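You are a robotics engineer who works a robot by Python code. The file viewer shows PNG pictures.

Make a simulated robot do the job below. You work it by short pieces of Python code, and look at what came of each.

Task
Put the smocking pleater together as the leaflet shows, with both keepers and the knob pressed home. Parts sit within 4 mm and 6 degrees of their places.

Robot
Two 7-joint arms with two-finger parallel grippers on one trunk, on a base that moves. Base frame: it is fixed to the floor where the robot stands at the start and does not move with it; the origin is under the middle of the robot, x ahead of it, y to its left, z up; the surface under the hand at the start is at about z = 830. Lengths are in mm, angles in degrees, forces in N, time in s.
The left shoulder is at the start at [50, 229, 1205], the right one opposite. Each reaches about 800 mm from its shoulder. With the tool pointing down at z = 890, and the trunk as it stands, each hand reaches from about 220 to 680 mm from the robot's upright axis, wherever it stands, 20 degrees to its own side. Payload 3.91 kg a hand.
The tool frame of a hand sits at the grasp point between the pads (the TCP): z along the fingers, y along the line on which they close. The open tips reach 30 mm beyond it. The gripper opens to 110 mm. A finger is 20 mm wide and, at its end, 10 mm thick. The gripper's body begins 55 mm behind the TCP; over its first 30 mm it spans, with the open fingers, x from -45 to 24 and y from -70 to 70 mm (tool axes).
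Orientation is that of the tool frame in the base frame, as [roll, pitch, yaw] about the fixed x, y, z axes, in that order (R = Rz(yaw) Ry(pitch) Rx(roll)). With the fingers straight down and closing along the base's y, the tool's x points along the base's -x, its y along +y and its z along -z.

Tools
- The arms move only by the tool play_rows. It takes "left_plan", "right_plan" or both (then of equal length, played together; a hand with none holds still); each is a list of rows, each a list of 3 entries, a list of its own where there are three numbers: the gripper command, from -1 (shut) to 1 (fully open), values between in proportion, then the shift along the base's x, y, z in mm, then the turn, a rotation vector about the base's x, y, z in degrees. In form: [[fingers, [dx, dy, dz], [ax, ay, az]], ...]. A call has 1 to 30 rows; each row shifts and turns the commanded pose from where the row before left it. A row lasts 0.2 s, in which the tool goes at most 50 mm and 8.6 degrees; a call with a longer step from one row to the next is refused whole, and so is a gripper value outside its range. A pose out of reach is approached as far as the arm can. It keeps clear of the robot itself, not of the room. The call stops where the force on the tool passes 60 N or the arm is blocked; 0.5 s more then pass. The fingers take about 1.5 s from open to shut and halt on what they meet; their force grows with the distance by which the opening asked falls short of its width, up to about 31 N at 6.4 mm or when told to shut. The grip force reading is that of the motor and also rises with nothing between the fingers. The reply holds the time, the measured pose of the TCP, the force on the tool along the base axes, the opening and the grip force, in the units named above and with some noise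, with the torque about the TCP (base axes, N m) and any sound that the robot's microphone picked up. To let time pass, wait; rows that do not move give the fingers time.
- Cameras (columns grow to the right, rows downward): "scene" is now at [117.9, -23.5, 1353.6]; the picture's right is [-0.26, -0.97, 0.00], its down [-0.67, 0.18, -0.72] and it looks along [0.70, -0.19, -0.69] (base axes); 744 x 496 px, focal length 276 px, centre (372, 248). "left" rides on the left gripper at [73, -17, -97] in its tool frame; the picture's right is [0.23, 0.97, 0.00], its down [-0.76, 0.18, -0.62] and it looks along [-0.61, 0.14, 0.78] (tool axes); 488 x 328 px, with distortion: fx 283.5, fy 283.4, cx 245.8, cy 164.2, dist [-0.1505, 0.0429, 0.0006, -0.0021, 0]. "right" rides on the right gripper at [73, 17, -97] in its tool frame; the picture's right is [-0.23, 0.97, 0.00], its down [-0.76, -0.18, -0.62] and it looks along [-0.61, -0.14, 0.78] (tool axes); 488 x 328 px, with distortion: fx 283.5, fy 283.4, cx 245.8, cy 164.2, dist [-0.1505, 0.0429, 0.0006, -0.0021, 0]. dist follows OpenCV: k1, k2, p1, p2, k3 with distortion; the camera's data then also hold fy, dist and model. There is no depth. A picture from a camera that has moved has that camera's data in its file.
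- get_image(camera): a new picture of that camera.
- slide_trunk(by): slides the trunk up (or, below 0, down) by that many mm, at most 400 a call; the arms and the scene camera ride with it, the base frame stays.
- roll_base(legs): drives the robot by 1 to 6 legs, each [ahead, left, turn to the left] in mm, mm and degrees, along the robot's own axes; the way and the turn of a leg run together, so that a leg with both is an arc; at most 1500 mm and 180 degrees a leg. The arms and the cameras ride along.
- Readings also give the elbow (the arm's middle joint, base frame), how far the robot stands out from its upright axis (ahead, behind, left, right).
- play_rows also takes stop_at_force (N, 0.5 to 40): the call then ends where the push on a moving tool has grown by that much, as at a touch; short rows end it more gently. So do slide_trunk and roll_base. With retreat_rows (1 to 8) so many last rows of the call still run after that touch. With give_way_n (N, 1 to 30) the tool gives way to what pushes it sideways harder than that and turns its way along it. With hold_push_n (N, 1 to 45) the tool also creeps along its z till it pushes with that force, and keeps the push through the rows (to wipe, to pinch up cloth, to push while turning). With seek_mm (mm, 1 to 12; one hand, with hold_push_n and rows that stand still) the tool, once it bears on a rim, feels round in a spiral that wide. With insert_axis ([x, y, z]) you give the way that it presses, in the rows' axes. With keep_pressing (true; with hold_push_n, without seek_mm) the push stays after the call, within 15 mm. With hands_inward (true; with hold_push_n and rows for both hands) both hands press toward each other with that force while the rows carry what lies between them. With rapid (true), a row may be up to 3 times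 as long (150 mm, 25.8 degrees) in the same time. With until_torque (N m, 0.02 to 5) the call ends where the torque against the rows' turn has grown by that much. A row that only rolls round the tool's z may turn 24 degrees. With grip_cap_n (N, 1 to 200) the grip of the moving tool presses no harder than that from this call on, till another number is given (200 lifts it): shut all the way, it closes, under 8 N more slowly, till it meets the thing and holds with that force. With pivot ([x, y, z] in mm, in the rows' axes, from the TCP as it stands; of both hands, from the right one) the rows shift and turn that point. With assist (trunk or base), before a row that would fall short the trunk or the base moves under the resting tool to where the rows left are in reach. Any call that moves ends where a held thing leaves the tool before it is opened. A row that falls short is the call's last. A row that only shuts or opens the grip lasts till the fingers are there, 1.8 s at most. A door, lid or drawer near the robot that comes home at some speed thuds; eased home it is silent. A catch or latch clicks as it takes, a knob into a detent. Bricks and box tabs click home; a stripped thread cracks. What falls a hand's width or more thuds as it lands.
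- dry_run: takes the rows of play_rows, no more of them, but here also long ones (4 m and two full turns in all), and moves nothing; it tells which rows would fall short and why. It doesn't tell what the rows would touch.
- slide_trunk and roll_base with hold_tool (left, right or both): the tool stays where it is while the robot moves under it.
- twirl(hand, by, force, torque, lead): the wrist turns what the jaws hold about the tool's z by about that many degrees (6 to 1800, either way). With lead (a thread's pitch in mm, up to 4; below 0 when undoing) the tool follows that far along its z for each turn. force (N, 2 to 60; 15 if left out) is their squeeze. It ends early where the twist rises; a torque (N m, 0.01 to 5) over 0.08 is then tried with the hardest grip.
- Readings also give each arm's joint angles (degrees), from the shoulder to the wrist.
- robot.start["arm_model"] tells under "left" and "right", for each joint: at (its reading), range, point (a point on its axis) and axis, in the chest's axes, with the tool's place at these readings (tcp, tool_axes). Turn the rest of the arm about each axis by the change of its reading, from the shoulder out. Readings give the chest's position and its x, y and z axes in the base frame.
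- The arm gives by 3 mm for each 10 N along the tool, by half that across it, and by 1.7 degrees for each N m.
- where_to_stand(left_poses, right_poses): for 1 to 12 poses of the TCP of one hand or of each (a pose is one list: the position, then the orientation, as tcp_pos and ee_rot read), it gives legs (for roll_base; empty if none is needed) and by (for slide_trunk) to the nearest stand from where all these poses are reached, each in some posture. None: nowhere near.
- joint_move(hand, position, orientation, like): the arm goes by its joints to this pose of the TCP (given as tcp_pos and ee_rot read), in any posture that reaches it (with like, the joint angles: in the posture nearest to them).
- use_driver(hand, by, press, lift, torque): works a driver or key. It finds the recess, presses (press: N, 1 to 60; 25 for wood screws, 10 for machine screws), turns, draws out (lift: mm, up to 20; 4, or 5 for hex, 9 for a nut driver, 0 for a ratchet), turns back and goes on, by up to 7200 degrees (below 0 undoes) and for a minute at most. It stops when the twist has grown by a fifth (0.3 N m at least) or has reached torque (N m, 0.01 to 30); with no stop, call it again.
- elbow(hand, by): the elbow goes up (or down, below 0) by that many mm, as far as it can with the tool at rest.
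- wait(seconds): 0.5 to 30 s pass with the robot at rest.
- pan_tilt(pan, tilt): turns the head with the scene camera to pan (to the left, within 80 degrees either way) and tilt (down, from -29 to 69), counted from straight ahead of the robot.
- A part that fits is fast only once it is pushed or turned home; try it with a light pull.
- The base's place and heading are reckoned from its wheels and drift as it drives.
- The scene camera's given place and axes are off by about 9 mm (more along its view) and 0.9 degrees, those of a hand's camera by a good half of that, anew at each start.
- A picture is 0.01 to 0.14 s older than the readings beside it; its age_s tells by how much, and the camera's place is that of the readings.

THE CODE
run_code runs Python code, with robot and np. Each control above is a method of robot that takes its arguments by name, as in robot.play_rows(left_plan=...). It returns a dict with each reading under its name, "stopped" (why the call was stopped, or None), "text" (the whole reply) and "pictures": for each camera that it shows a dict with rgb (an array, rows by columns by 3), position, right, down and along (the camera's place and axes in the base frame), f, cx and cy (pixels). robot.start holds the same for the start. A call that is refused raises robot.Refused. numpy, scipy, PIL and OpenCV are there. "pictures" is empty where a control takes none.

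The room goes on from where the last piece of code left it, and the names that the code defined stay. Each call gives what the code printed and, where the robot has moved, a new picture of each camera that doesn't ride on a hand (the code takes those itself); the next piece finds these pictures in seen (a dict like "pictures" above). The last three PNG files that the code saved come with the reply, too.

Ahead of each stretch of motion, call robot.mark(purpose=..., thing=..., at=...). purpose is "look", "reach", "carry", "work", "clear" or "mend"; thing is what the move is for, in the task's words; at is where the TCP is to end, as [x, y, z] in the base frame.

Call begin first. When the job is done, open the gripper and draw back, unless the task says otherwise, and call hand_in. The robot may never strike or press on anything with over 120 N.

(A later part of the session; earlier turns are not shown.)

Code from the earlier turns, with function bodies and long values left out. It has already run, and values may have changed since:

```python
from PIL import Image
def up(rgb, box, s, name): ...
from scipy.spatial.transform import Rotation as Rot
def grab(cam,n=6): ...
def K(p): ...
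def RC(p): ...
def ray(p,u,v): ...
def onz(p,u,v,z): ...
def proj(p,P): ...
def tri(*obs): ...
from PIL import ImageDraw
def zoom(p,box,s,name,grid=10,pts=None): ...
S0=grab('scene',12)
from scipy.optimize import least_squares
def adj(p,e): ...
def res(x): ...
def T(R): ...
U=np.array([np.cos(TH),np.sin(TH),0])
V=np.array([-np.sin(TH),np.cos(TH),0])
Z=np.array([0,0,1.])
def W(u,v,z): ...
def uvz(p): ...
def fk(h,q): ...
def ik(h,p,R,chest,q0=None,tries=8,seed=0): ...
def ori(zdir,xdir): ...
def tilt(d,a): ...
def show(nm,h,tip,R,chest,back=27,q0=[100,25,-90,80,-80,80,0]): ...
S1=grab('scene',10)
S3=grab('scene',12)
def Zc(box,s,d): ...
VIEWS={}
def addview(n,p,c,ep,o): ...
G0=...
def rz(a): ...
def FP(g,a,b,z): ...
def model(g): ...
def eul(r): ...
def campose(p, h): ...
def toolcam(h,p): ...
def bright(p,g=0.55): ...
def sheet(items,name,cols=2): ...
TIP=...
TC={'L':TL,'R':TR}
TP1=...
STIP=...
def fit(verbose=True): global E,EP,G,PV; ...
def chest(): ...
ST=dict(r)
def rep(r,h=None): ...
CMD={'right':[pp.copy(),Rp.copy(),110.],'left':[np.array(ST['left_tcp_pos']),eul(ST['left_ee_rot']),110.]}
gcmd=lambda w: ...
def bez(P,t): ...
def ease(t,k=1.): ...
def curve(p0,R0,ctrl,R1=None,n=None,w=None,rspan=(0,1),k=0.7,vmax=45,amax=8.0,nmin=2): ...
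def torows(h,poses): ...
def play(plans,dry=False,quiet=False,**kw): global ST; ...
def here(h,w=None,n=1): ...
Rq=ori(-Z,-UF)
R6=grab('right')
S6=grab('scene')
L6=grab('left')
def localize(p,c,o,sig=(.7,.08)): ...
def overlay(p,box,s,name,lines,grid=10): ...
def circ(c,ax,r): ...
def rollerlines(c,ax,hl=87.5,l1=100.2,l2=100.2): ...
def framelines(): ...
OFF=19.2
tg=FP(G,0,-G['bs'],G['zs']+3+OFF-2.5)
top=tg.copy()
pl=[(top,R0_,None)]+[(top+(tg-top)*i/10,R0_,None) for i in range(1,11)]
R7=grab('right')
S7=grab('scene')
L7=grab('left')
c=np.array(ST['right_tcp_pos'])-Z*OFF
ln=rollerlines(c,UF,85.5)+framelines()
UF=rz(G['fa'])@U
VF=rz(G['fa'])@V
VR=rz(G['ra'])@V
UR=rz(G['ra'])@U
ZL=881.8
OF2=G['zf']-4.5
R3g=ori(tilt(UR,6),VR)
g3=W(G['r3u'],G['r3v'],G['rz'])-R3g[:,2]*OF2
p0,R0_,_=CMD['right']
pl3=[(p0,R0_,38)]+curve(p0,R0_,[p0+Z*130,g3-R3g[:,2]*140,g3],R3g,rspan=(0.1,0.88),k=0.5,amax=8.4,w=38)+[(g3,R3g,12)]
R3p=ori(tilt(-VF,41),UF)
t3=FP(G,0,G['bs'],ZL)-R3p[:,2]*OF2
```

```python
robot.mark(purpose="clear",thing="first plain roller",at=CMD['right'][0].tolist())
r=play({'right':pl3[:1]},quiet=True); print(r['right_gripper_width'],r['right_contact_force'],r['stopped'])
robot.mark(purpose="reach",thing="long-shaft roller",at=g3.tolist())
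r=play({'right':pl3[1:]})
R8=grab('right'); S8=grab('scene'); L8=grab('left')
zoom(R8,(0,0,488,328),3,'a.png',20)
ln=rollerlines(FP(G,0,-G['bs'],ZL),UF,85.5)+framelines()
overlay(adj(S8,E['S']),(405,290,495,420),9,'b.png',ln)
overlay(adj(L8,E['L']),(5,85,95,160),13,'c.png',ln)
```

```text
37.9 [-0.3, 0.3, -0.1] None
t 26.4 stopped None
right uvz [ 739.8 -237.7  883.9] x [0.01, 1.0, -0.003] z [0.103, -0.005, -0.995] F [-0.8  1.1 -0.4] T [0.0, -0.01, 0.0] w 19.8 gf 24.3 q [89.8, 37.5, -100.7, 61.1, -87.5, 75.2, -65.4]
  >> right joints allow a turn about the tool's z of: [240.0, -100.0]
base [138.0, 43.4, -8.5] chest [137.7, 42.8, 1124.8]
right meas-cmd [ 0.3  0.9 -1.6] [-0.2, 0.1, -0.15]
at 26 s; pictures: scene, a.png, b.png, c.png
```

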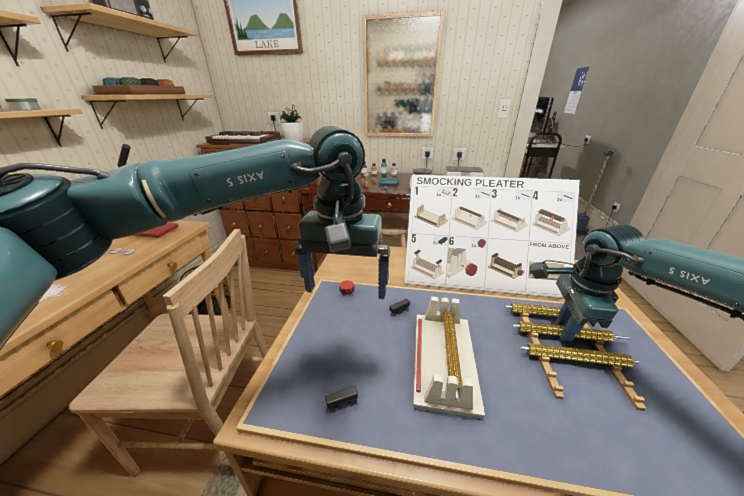

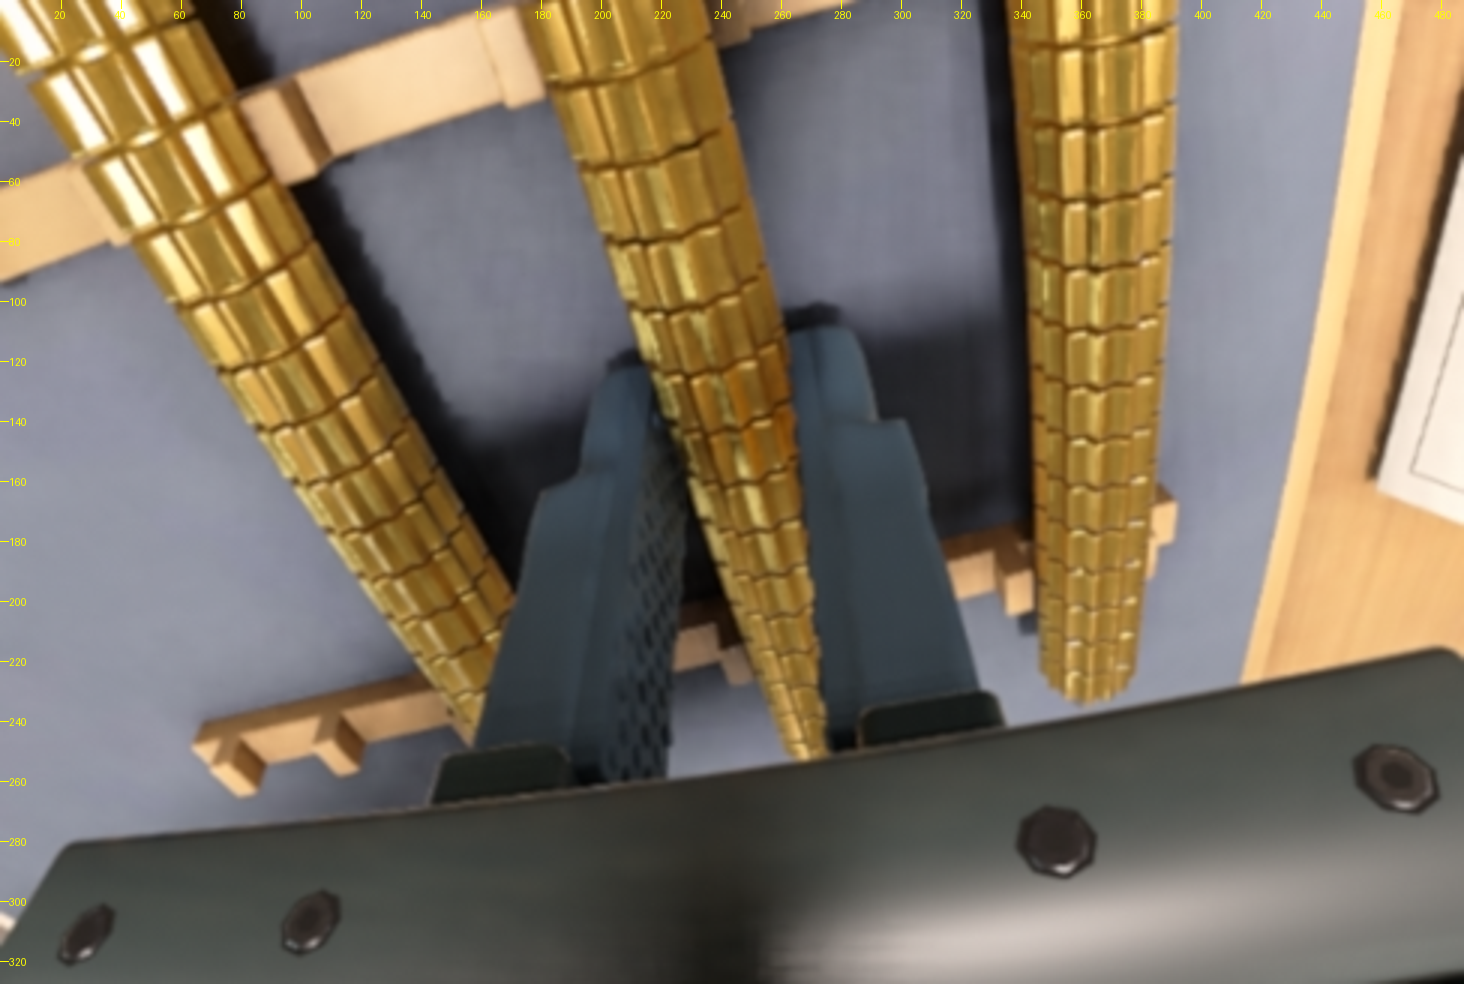

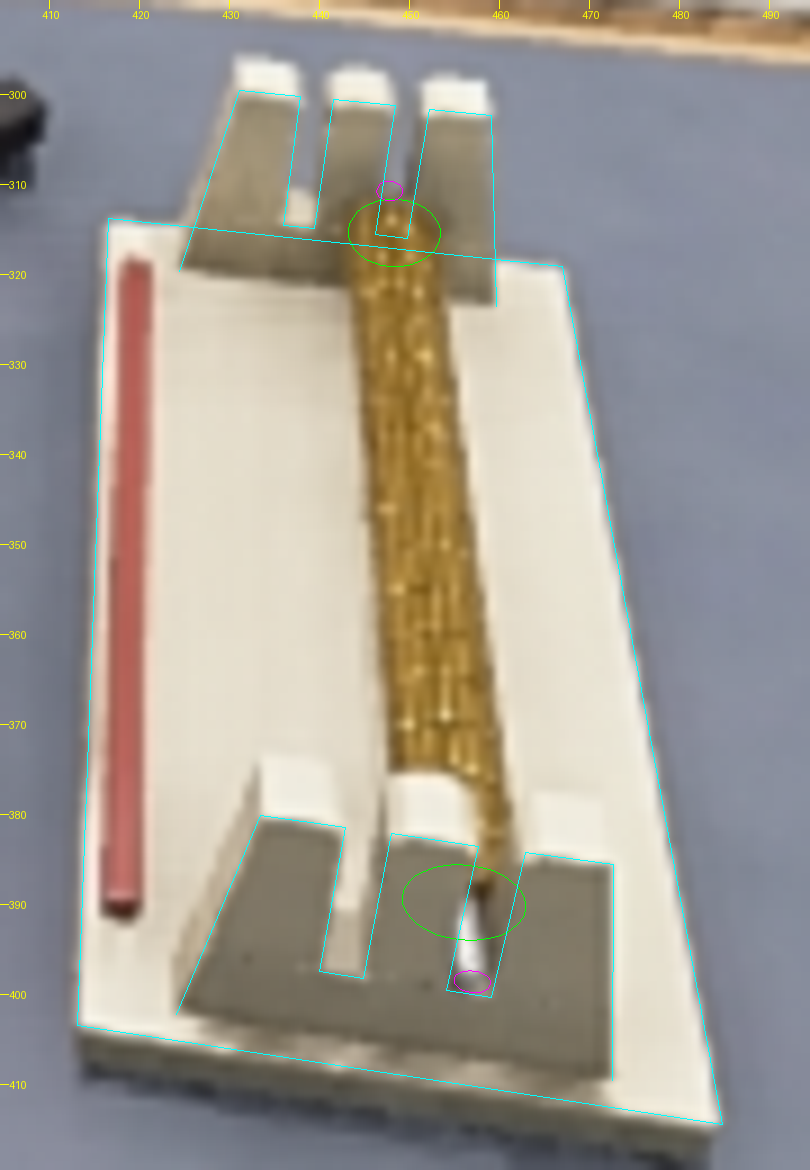

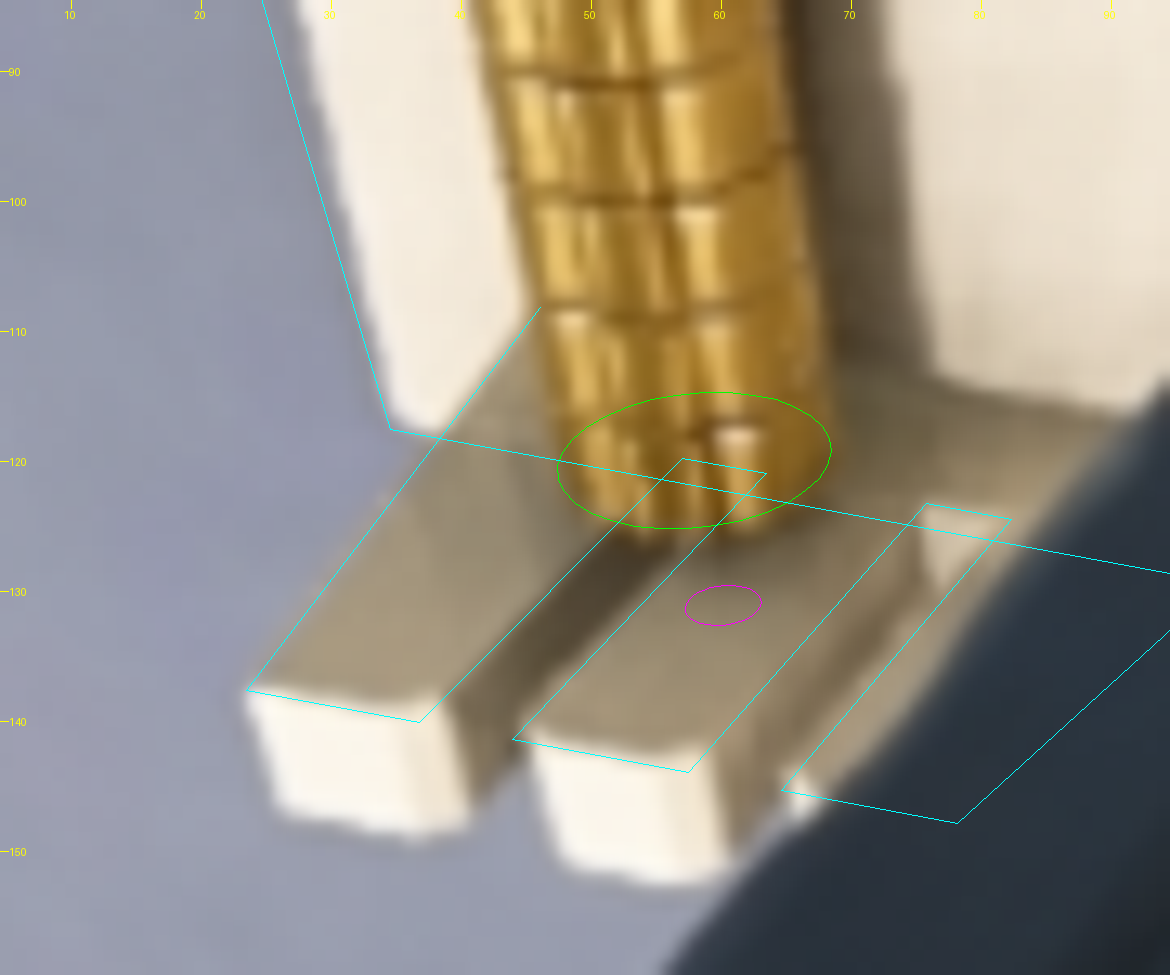

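```python
def Rroll(yaw,al):
    x=rz(yaw)@U; y=np.cross(-Z,x); return ori(tilt(y,al),x)
def rollpath(ctrl,y0,y1,a0,a1,off,rspan=(0.1,0.93),aspan=None,k=0.5,w=None,vmax=45,amax=8.4):
    aspan=aspan or rspan
    for m in range(3,60):
        out=[]
        for i in range(0,m+1):
            s=ease(i/m,k); f=np.clip((s-rspan[0])/(rspan[1]-rspan[0]),0,1); fa=np.clip((s-aspan[0])/(aspan[1]-aspan[0]),0,1)
            R=Rroll(y0+(y1-y0)*f,a0+(a1-a0)*fa); out.append((bez(ctrl,s)-R[:,2]*off,R,w))
        if all(np.linalg.norm(b[0]-a[0])<=vmax and np.degrees(Rot.from_matrix(b[1]@a[1].T).magnitude())<=amax for a,b in zip(out[:-1],out[1:])): return out[1:]
OF3=20.4
c0=CMD['right'][0]+CMD['right'][1][:,2]*OF3
c1=FP(G,0,G['bs'],G['zt']+14)
pl=rollpath([c0,c0+Z*130,c1+Z*55-V*40,c1],90+G['ra'],G['fa'],6,41,OF3)
print([uvz(p[0]+p[1][:,2]*OF3).round().tolist() for p in pl])
lp,lR,_=CMD['left']
pll=curve(lp,lR,[W(600,335,1035)],n=10)
d=play({'right':pl,'left':pll},dry=True)
if 'every row is in reach' in d['text']:
    robot.mark(purpose="carry",thing="long-shaft roller",at=(FP(G,0,G['bs'],ZL)-pl[-1][1][:,2]*OF3).tolist())
    r=play({'right':pl,'left':pll})
    R9=grab('right'); S9=grab('scene'); L9=grab('left')
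    ln=rollerlines(c1,UF,86.5,100.2,119.6)+framelines()
    overlay(adj(S9,E['S']),(405,290,495,420),10,'a.png',ln)
    overlay(adj(R9,E['R']),(0,0,488,328),3,'b.png',ln,20)
    zoom(L9,(0,0,488,328),2,'c.png',20)
```

```text
[[741.0, -238.0, 877.0], [740.0, -235.0, 891.0], [738.0, -230.0, 906.0], [734.0, -221.0, 921.0], [728.0, -208.0, 935.0], [721.0, -192.0, 947.0], [713.0, -172.0, 956.0], [704.0, -150.0, 963.0], [694.0, -125.0, 968.0], [684.0, -101.0, 969.0], [675.0, -76.0, 969.0], [666.0, -54.0, 966.0], [659.0, -34.0, 961.0], [654.0, -17.0, 955.0], [650.0, -3.0, 949.0], [647.0, 7.0, 943.0], [646.0, 14.0, 937.0], [646.0, 18.0, 931.0]]
18 rows every row is in reach
t 30.4 stopped None
left uvz [ 600.5  333.3 1034.8] x [-1.0, -0.007, 0.002] z [-0.002, -0.0, -1.0] F [ 0.4 -0.1  0.2] T [-0.01, 0.02, -0.01] w 110.1 gf 0.2 q [102.8, 52.4, -89.1, 96.6, -80.9, 100.0, -135.0]
right uvz [645.1  32.3 945. ] x [1.0, 0.002, 0.002] z [0.002, -0.653, -0.757] F [ 0.2 -0.5 -5.5] T [0.08, -0.01, 0.04] w 19.8 gf 24.0 q [100.2, -12.4, -118.6, 52.1, -83.6, 108.0, 57.8]
  >> left joints allow a turn about the tool's z of: [30.0, -310.0]
  >> right joints allow a turn about the tool's z of: [110.0, -230.0]
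base [138.0, 43.4, -8.5] chest [137.6, 43.5, 1123.8]
right meas-cmd [-0.8  0.9 -1.8] [0.2, -0.1, 0.25]
left meas-cmd [ 0.5 -1.7 -0.2] [0.0, 0.0, 0.0]
at 30 s; pictures: scene, a.png, b.png, c.png
```

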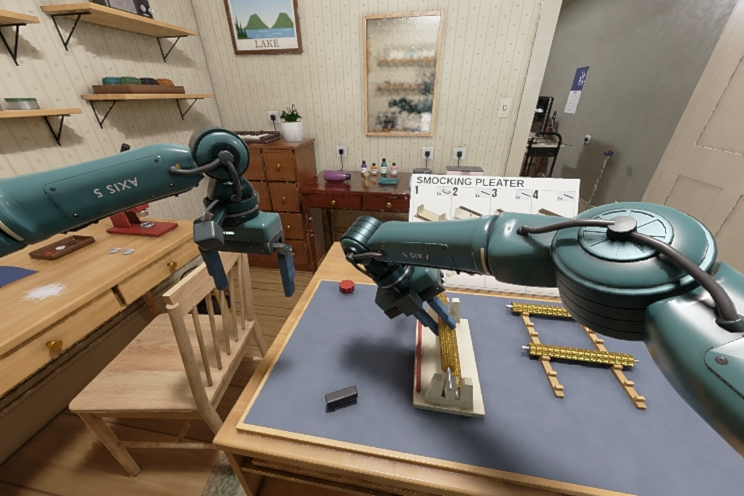

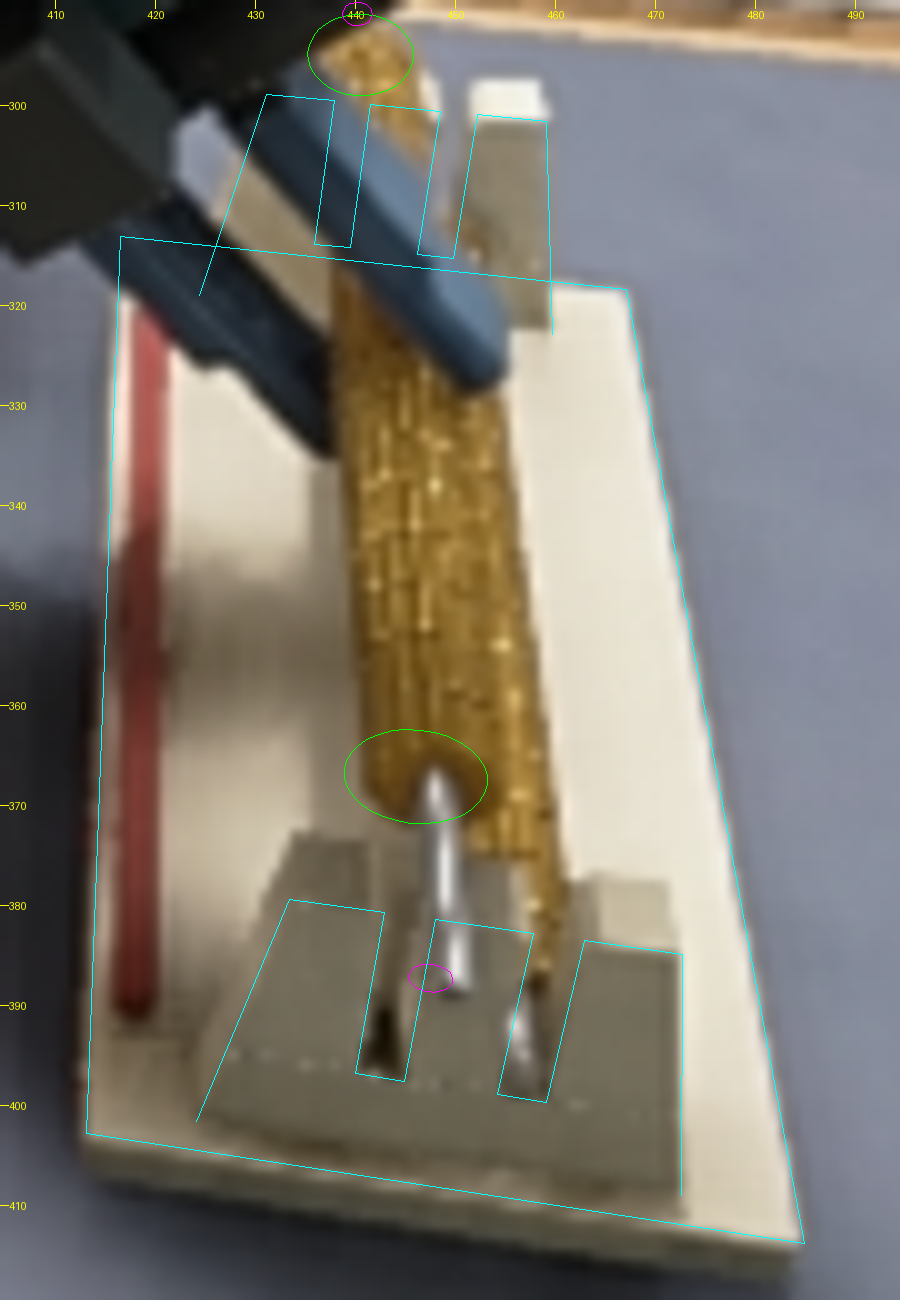

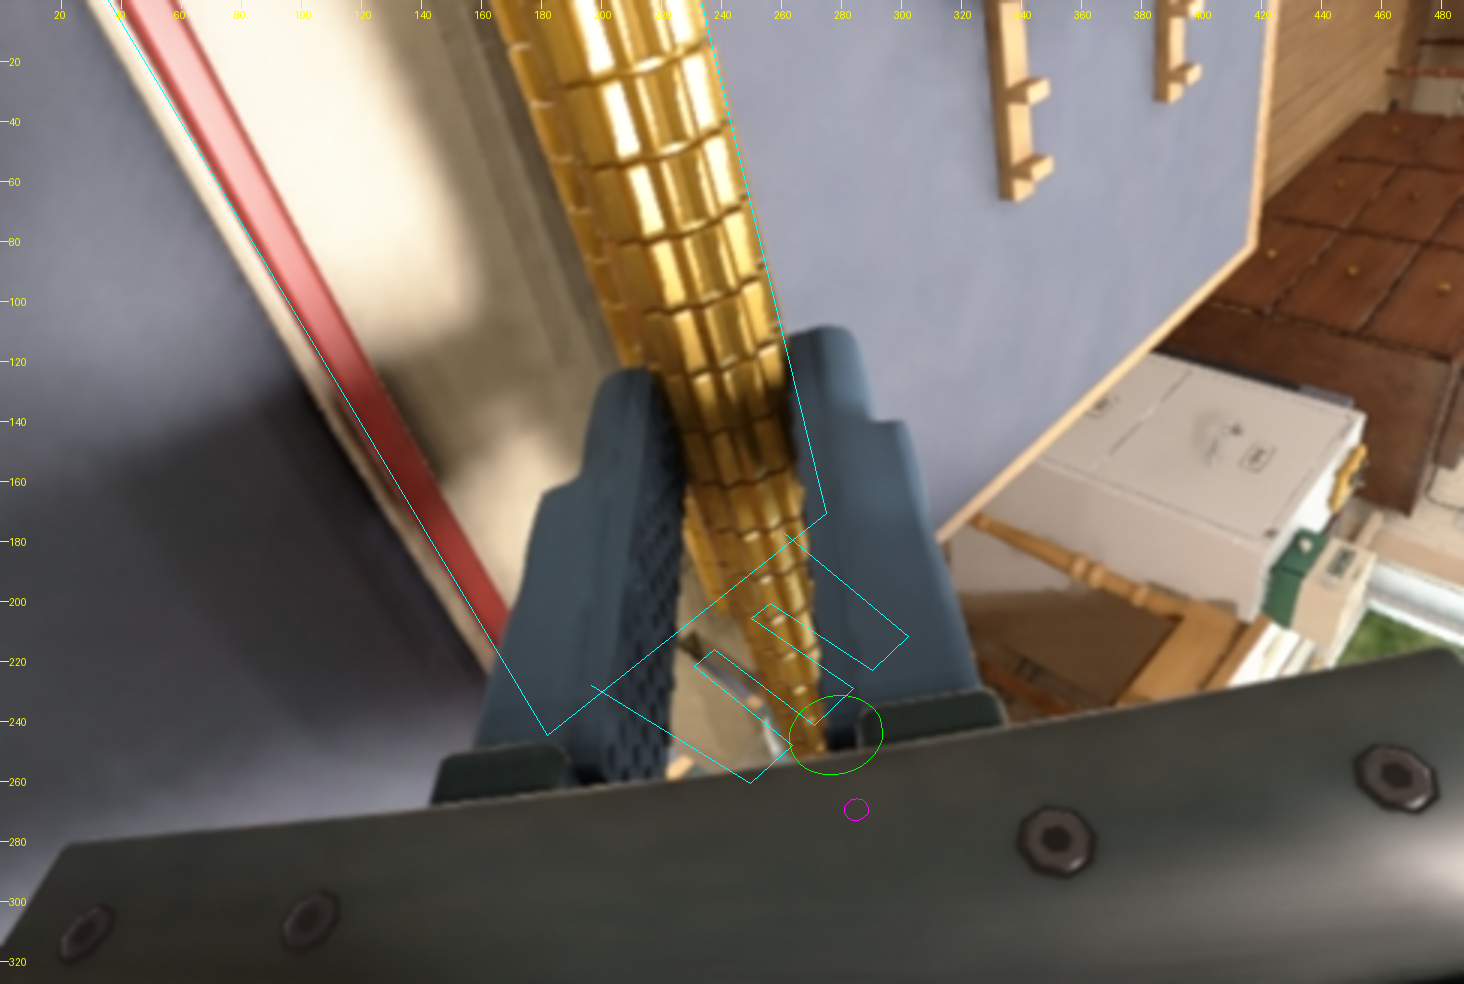

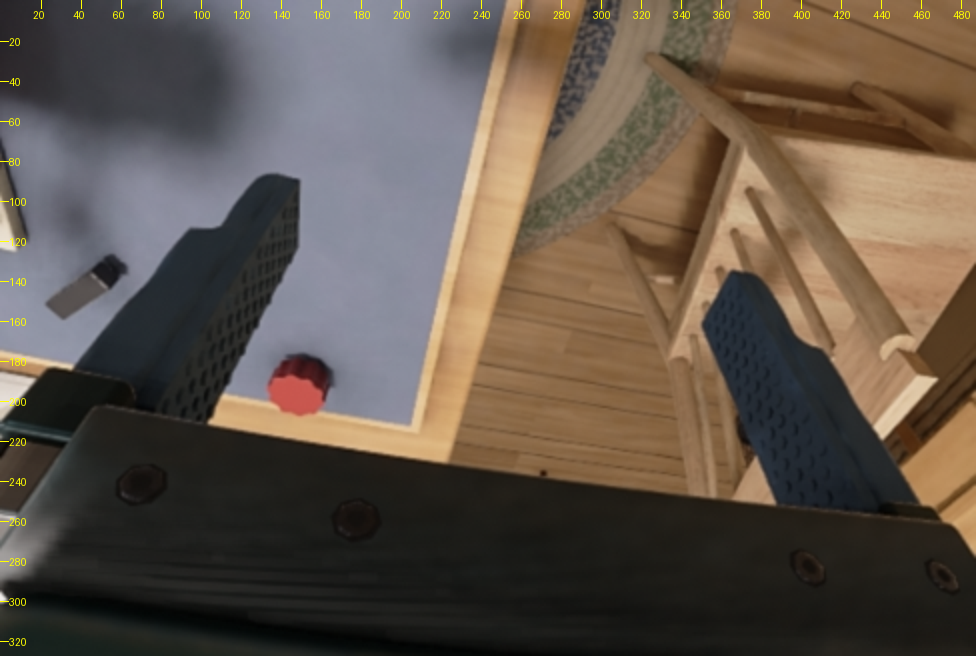

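```python
overlay(adj(R9,E['R']),(20,0,110,80),8,'a.png',ln,10)
overlay(adj(R9,E['R']),(210,190,290,265),12,'b.png',ln,10)
zoom(S9,(420,315,480,410),13,'c.png')
TP1['R9']=(np.array(ST['right_tcp_pos']),eul(ST['right_ee_rot']))
```

```text
at 30 s; pictures: a.png, b.png, c.png
```

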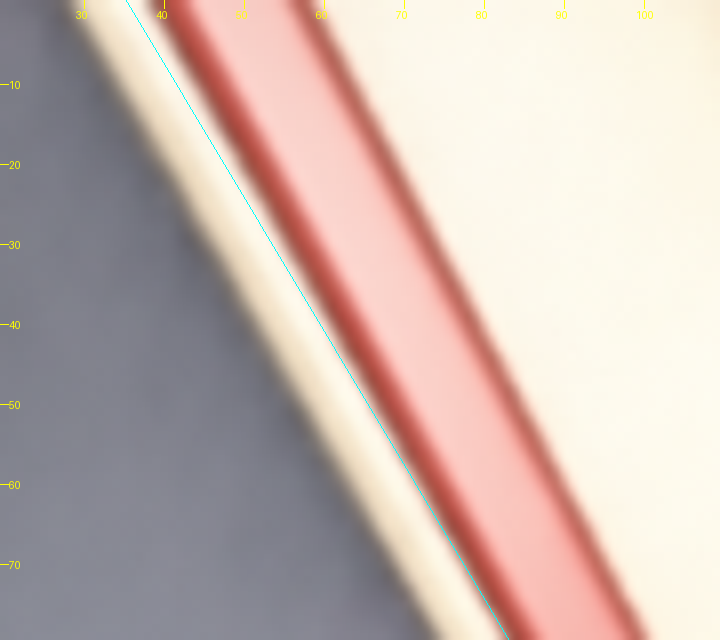

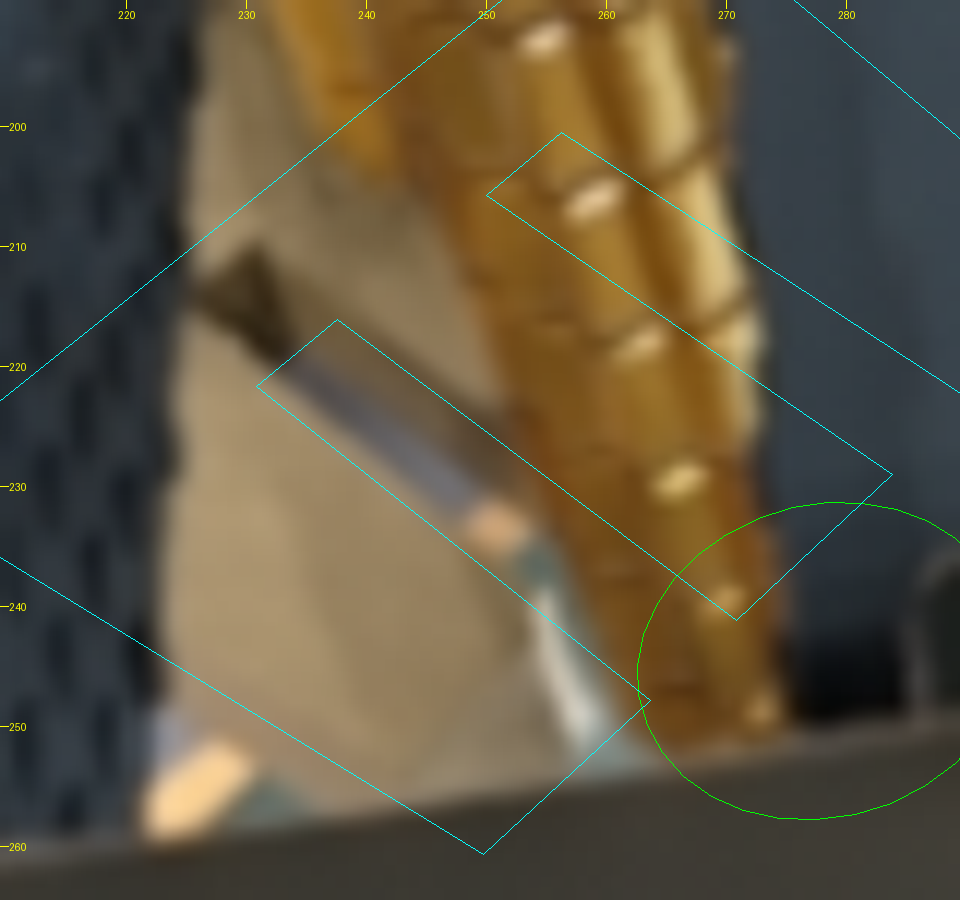

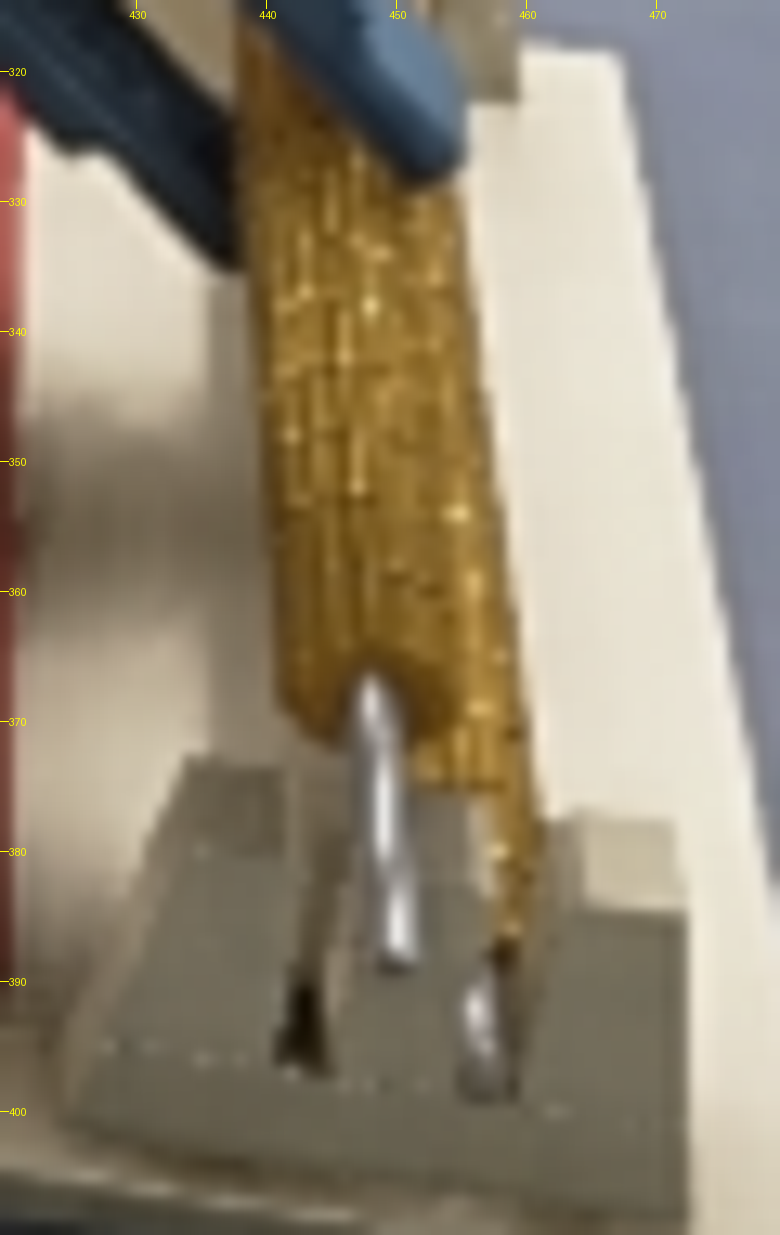

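```python
XF=[]
def fit(verbose=True):
    global G,E,PV,EP
    gk=list(G0); vn=list(VIEWS); n=len(gk)
    def unpack(x):
        g=dict(zip(gk,x[:n])); E={c:x[n+6*i:n+6*i+6] for i,c in enumerate('SLR')}; ep=x[n+18:n+21]; pv={v:x[n+21+6*i:n+27+6*i] for i,v in enumerate(vn)}
        return g,E,ep,pv
    def res(x,det=False):
        g,E,ep,pv=unpack(x); M=model(g); r=[]; D={}; Q={}
        tip=lambda s: np.array([s[0]*g['xf'],s[1]*g['yf'],g['zf']])
        for v in vn:
            p,c,e,o=VIEWS[v]; q=Q[v]=adj(p,E[c]+pv[v]); X=np.array([M[k] for k in o])
            if e==0: X=X@rz(ep[2]).T+np.array([ep[0],ep[1],0])
            d=proj(q,X)-np.array(list(o.values())); D[v]=dict(zip(o,d)); r+=list(d.ravel()/(0.35 if c=='S' else 0.45))
            for h,s,uv in STIP.get(v,[]):
                d=proj(q,TP1[h][0]+TP1[h][1]@tip(s))[0]-uv; D[v][h+str(s)]=d; r+=list(d/0.6)
            r+=list(pv[v]/[.7,.7,.7,.08,.08,.08])
        for c in 'LR':
            d=proj(adj(TC[c],E[c]),[tip(s) for s in TIP[c]])-np.array(list(TIP[c].values())); r+=list(d.ravel()/0.4)
        for f in XF:
            d=np.ravel(f(g,Q,M)); r+=list(d)
            if det: print(f.__name__,d)
        if det: return D
        r+=list(E['S']/[4,4,7,.55,.55,.55])+list(E['L']/[3,3,4,.4,.4,.4])+list(E['R']/[3,3,4,.4,.4,.4])+list(ep/[3,3,.3])
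        r+=[(g['yf']-55)/.5]
        r+=list((x[:n]-np.array(list(G0.values())))/50)
        return np.array(r)
    x0=np.r_[[G.get(k,G0[k]) for k in gk],E['S'],E['L'],E['R'],EP,np.concatenate([PV.get(v,np.zeros(6)) for v in vn])]
    s=least_squares(res,x0,loss='soft_l1',f_scale=2,x_scale='jac')
    G,E,EP,PV=unpack(s.x); sd=np.sqrt(np.diag(np.linalg.inv(s.jac.T@s.jac)))
    if verbose:
        print('cost',s.cost,len(s.fun)); print(', '.join('%s %.1f(%.1f)'%(k,G[k],sd[i]) for i,k in enumerate(gk)))
        print({c:np.round(E[c],2).tolist() for c in E},np.round(EP,2).tolist())
        for v,d in res(s.x,True).items():
            bad={k:e.round(1).tolist() for k,e in d.items() if np.abs(e).max()>0.9}
            if bad or np.abs(PV[v]).max()>.6: print(v,np.round(PV[v],2).tolist(),bad)
def online(q,A,B,uv):
    o,d=ray(q,*uv); n=np.cross(A-o,B-o); return 283*(d@n)/np.linalg.norm(n)
addview('R9',R9,'R',1,{'NisLL':(225.75,214.25),'NisLR':(230.9,209.5)})
addview('S9',S9,'S',1,{**Zc((420,315),13,{'bFR':(622,52),'FibR':(522,104),'NotR':(690,912),'NitL':(188,757)}),**Zc((405,290),10,{'bNL':(86,1134),'bNR':(802,1244)})})
def edge9(g,Q,M): return [online(Q['R9'],M['bNL'],M['bFL'],uv)/.6 for uv in ((33.2,0),(80.3,79))]
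P9=(TP1['R9'][0]+CMD['right'][0])/2; RR9=TP1['R9'][1]
G0.update(h9y=0,h9z=0,h9x=0)
def held9(g,Q,M):
    off=(884.7-g['rz'])/.9945
    c=P9+RR9@np.array([g['h9x'],g['h9y'],off+g['h9z']])
    d=proj(Q['S9'],[c-RR9[:,0]*g['rl2'],c-RR9[:,0]*86.7])-np.array([(450,388),(448.1,368.3)])
    return np.r_[d.ravel()/.4,g['h9x']/1,g['h9y']/.6,g['h9z']/.8]
XF+=[edge9,held9]
fit()
off=(884.7-G['rz'])/.9945; c=P9+RR9@np.array([G['h9x'],G['h9y'],off+G['h9z']])
print('off',off,'held centre',uvz(c),'near',uvz(c-RR9[:,0]*94),'far',uvz(c+RR9[:,0]*94),'slots',uvz(FP(G,-94,G['bs'],G['zt'])),uvz(FP(G,94,G['bs'],G['zt'])))
```

```text
cost 128.857493359719 592
fu 645.5(0.5), fv 7.5(0.3), fa -0.2(0.1), La 104.7(0.2), b0 -54.9(0.2), b1 54.7(0.2), zb 857.1(0.9), ai 88.4(0.2), ao 99.8(0.2), zt 914.9(0.9), bt 28.3(0.1), bb 37.4(0.1), bs 10.8(0.2), ws 3.5(0.1), zs 875.4(0.9), r1u 621.2(0.5), r1v -238.1(0.5), r2u 681.2(0.6), r2v -238.1(0.5), r3u 741.3(0.7), r3v -238.7(0.6), r4u 801.8(0.8), r4v -238.4(0.6), ra -0.5(0.1), rz 862.0(0.9), rl 100.2(0.2), rl2 119.5(0.5), kAu 533.0(0.6), kAv 179.1(0.4), kAa 28.7(0.5), kBu 770.0(0.9), kBv 102.1(0.4), kBa 41.2(0.4), kl 25.1(0.1), kw 6.8(0.1), kz 865.8(1.1), nu 826.7(4.5), nv 242.5(1.5), nz 863.2(3.6), xf 9.5(0.1), yf 55.7(0.2), zf 27.9(0.9), h9y 0.5(0.6), h9z 0.8(0.8), h9x -0.4(0.7)
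{'S': [0.9, 1.09, 11.9, -0.32, -0.3, 0.5], 'L': [-5.72, -1.66, 0.39, -0.34, -0.5, 0.1], 'R': [0.73, -3.72, 5.35, -0.06, -0.09, 0.5]} [-0.37, -1.07, -0.07]
edge9 [-0.3  2.4]
held9 [-0.6  0.4 -0.3 -0.6 -0.4  0.8  1.1]
L0 [0.11, -0.19, 0.12, 0.02, -0.03, -0.02] {'bNL': [-1.2, 0.7]}
R0 [-0.05, 0.14, 0.16, -0.03, 0.0, -0.0] {'FitR': [1.2, 0.6]}
L3 [1.3, 0.27, 0.09, -0.04, 0.07, 0.0] {}
R4 [-0.6, 0.66, 0.34, -0.04, -0.05, 0.0] {}
S4 [-0.1, 0.09, 0.07, -0.04, -0.0, -0.03] {'R4(1, -1)': [-0.0, -1.0]}
R6 [0.27, -0.01, 0.25, 0.01, 0.04, -0.03] {'FitR': [-0.4, 0.9]}
R9 [-0.38, -0.15, -0.41, 0.03, -0.0, -0.03] {'NisLR': [1.2, -0.5]}
off 22.813216714433302 held centre [645.2  16.  928.3] near [551.2  15.8 928.1] far [739.2  16.1 928.5] slots [551.5  18.6 914.9] [739.5  17.9 914.9]
at 30 s; pictures: none, as the robot has not moved
```

```python
p0,R0_,_=CMD['right']
R1_=rz(-0.25)@R0_; top=p0+V*2.5+U*0.3-Z*3; tg=top-Z*48.5
pl=[(top,R1_,None)]+[(top+(tg-top)*i/10,R1_,None) for i in range(1,11)]
r=play({'right':pl},stop_at_force=7)
if r['stopped']: CMD['right'][0]=np.array([*tg[:2],r['right_tcp_pos'][2]]); CMD['right'][1]=R1_
R10=grab('right'); S10=grab('scene')
ZL=G['zs']+3.3
ln=rollerlines(FP(G,0,G['bs'],ZL),UF,86.5,100.2,119.6)+framelines()
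overlay(adj(S10,E['S']),(405,290,495,425),10,'a.png',ln)
zoom(R10,(0,0,488,328),2,'b.png',20)
print('axis z',r['right_tcp_pos'][2]-(off+.8)*np.cos(np.radians(41)),'seat',ZL)
```

```text
t 33.4 stopped stopped in row 11 (right hand): the force on the tool changed by as much as was asked; the commanded pose now lies on the row's line, as far along as the tool got
right uvz [646.2  32.9 897.4] x [1.0, -0.009, 0.005] z [-0.002, -0.661, -0.75] F [ 0.3  0.8 -3.4] T [0.01, -0.01, 0.02] w 19.8 gf 24.0 q [94.4, -14.5, -121.1, 48.1, -85.7, 105.1, 58.5]
  >> right joints allow a turn about the tool's z of: [110.0, -230.0]
  >> stopped in row 11 (right hand): the force on the tool changed by as much as was asked; the commanded pose now lies on the row's line, as far along as the tool got
base [138.0, 43.4, -8.5] chest [137.5, 43.6, 1123.7]
right meas-cmd [-0.1 -1.   2.1] [-0.4, -0.3, -0.1]
axis z 879.5788791257406 seat 878.6715443838017
at 33 s; pictures: scene, a.png, b.png
```

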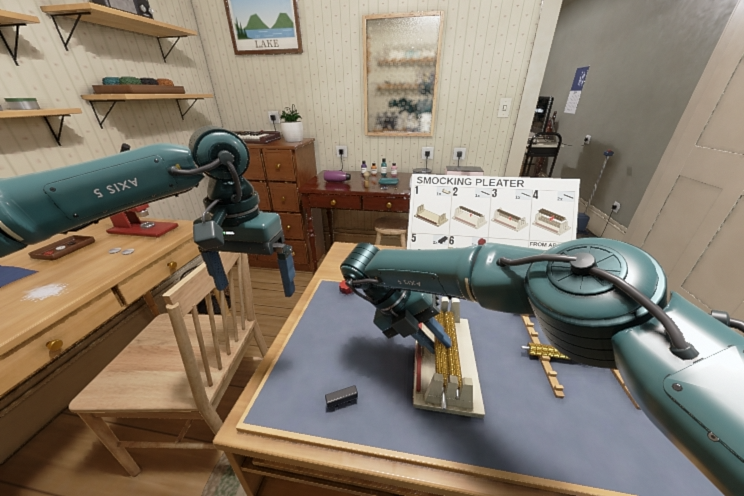

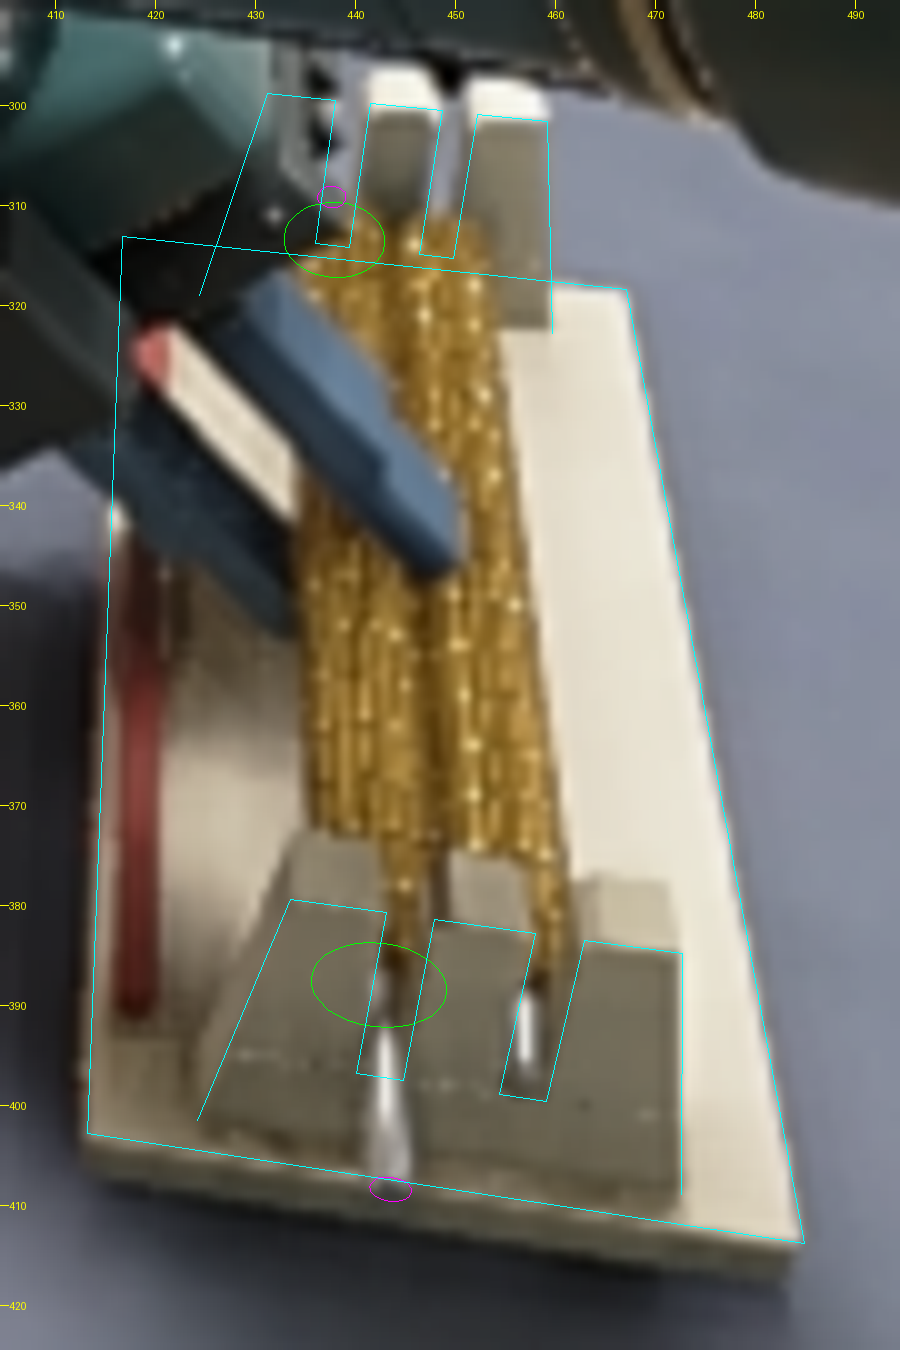

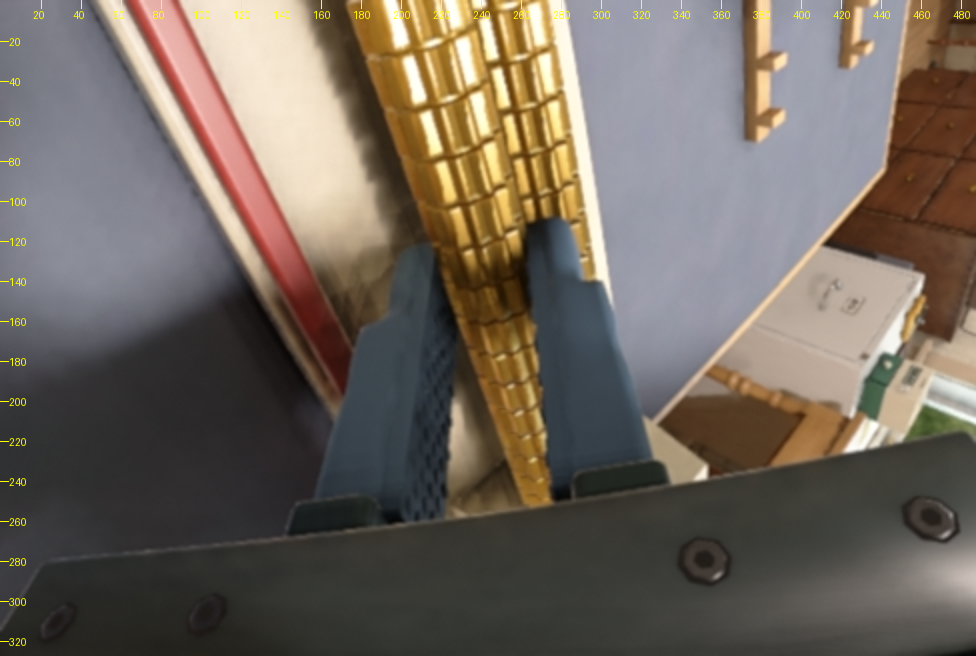

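```python
ZF=28.2
p0,R0_,_=CMD['right']; OFa=ZF-6
c0=p0+R0_[:,2]*OFa; c1=W(G['r2u'],G['r2v'],G['rz'])
pl=rollpath([c0,c0-R0_[:,2]*55,c0+Z*130-V*20,c1+Z*150,c1],G['fa']-.25,90+G['ra'],41,0,OFa,rspan=(0.12,0.9),w=38)
pl=[(p,R,28 if i<2 else 38) for i,(p,R,w) in enumerate(pl)]
pl+=[(pl[-1][0],pl[-1][1],12)]
print([uvz(p[0]+p[1][:,2]*OFa).round().tolist() for p in pl])
d=play({'right':pl},dry=True)
if 'every row is in reach' in d['text']:
    robot.mark(purpose="clear",thing="long-shaft roller",at=p0.tolist())
    r=play({'right':here('right',28)},quiet=True); print(r['right_gripper_width'],r['right_contact_force'],r['stopped'])
    robot.mark(purpose="reach",thing="front upper roller",at=pl[-1][0].tolist())
    r=play({'right':pl})
    R11=grab('right'); S11=grab('scene')
    overlay(adj(S11,E['S']),(405,290,495,425),10,'a.png',ln)
    zoom(R11,(0,0,488,328),3,'b.png',20)
```

```text
[[646.0, 23.0, 886.0], [646.0, 26.0, 893.0], [646.0, 28.0, 902.0], [647.0, 27.0, 913.0], [647.0, 22.0, 925.0], [649.0, 12.0, 937.0], [650.0, -2.0, 949.0], [653.0, -22.0, 960.0], [656.0, -46.0, 968.0], [659.0, -74.0, 974.0], [663.0, -104.0, 975.0], [667.0, -133.0, 972.0], [671.0, -162.0, 964.0], [674.0, -187.0, 952.0], [677.0, -207.0, 937.0], [679.0, -222.0, 918.0], [680.0, -232.0, 899.0], [681.0, -237.0, 879.0], [681.0, -238.0, 862.0], [681.0, -238.0, 862.0]]
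20 rows every row is in reach
27.9 [0.4, 1.4, 1.4] None
t 39.0 stopped None
right uvz [ 682.4 -239.   883.5] x [0.005, 1.0, -0.005] z [0.002, -0.005, -1.0] F [ 0.6 -0.8 -0.1] T [0.01, -0.04, 0.06] w 20.0 gf 25.2 q [95.8, 44.0, -109.2, 75.0, -82.0, 76.7, -59.9]
  >> right joints allow a turn about the tool's z of: [230.0, -110.0]
base [138.0, 43.4, -8.5] chest [137.3, 43.5, 1123.4]
right meas-cmd [ 1.2 -1.  -0.7] [-0.3, -0.1, 0.18]
at 39 s; pictures: scene, a.png, b.png
```

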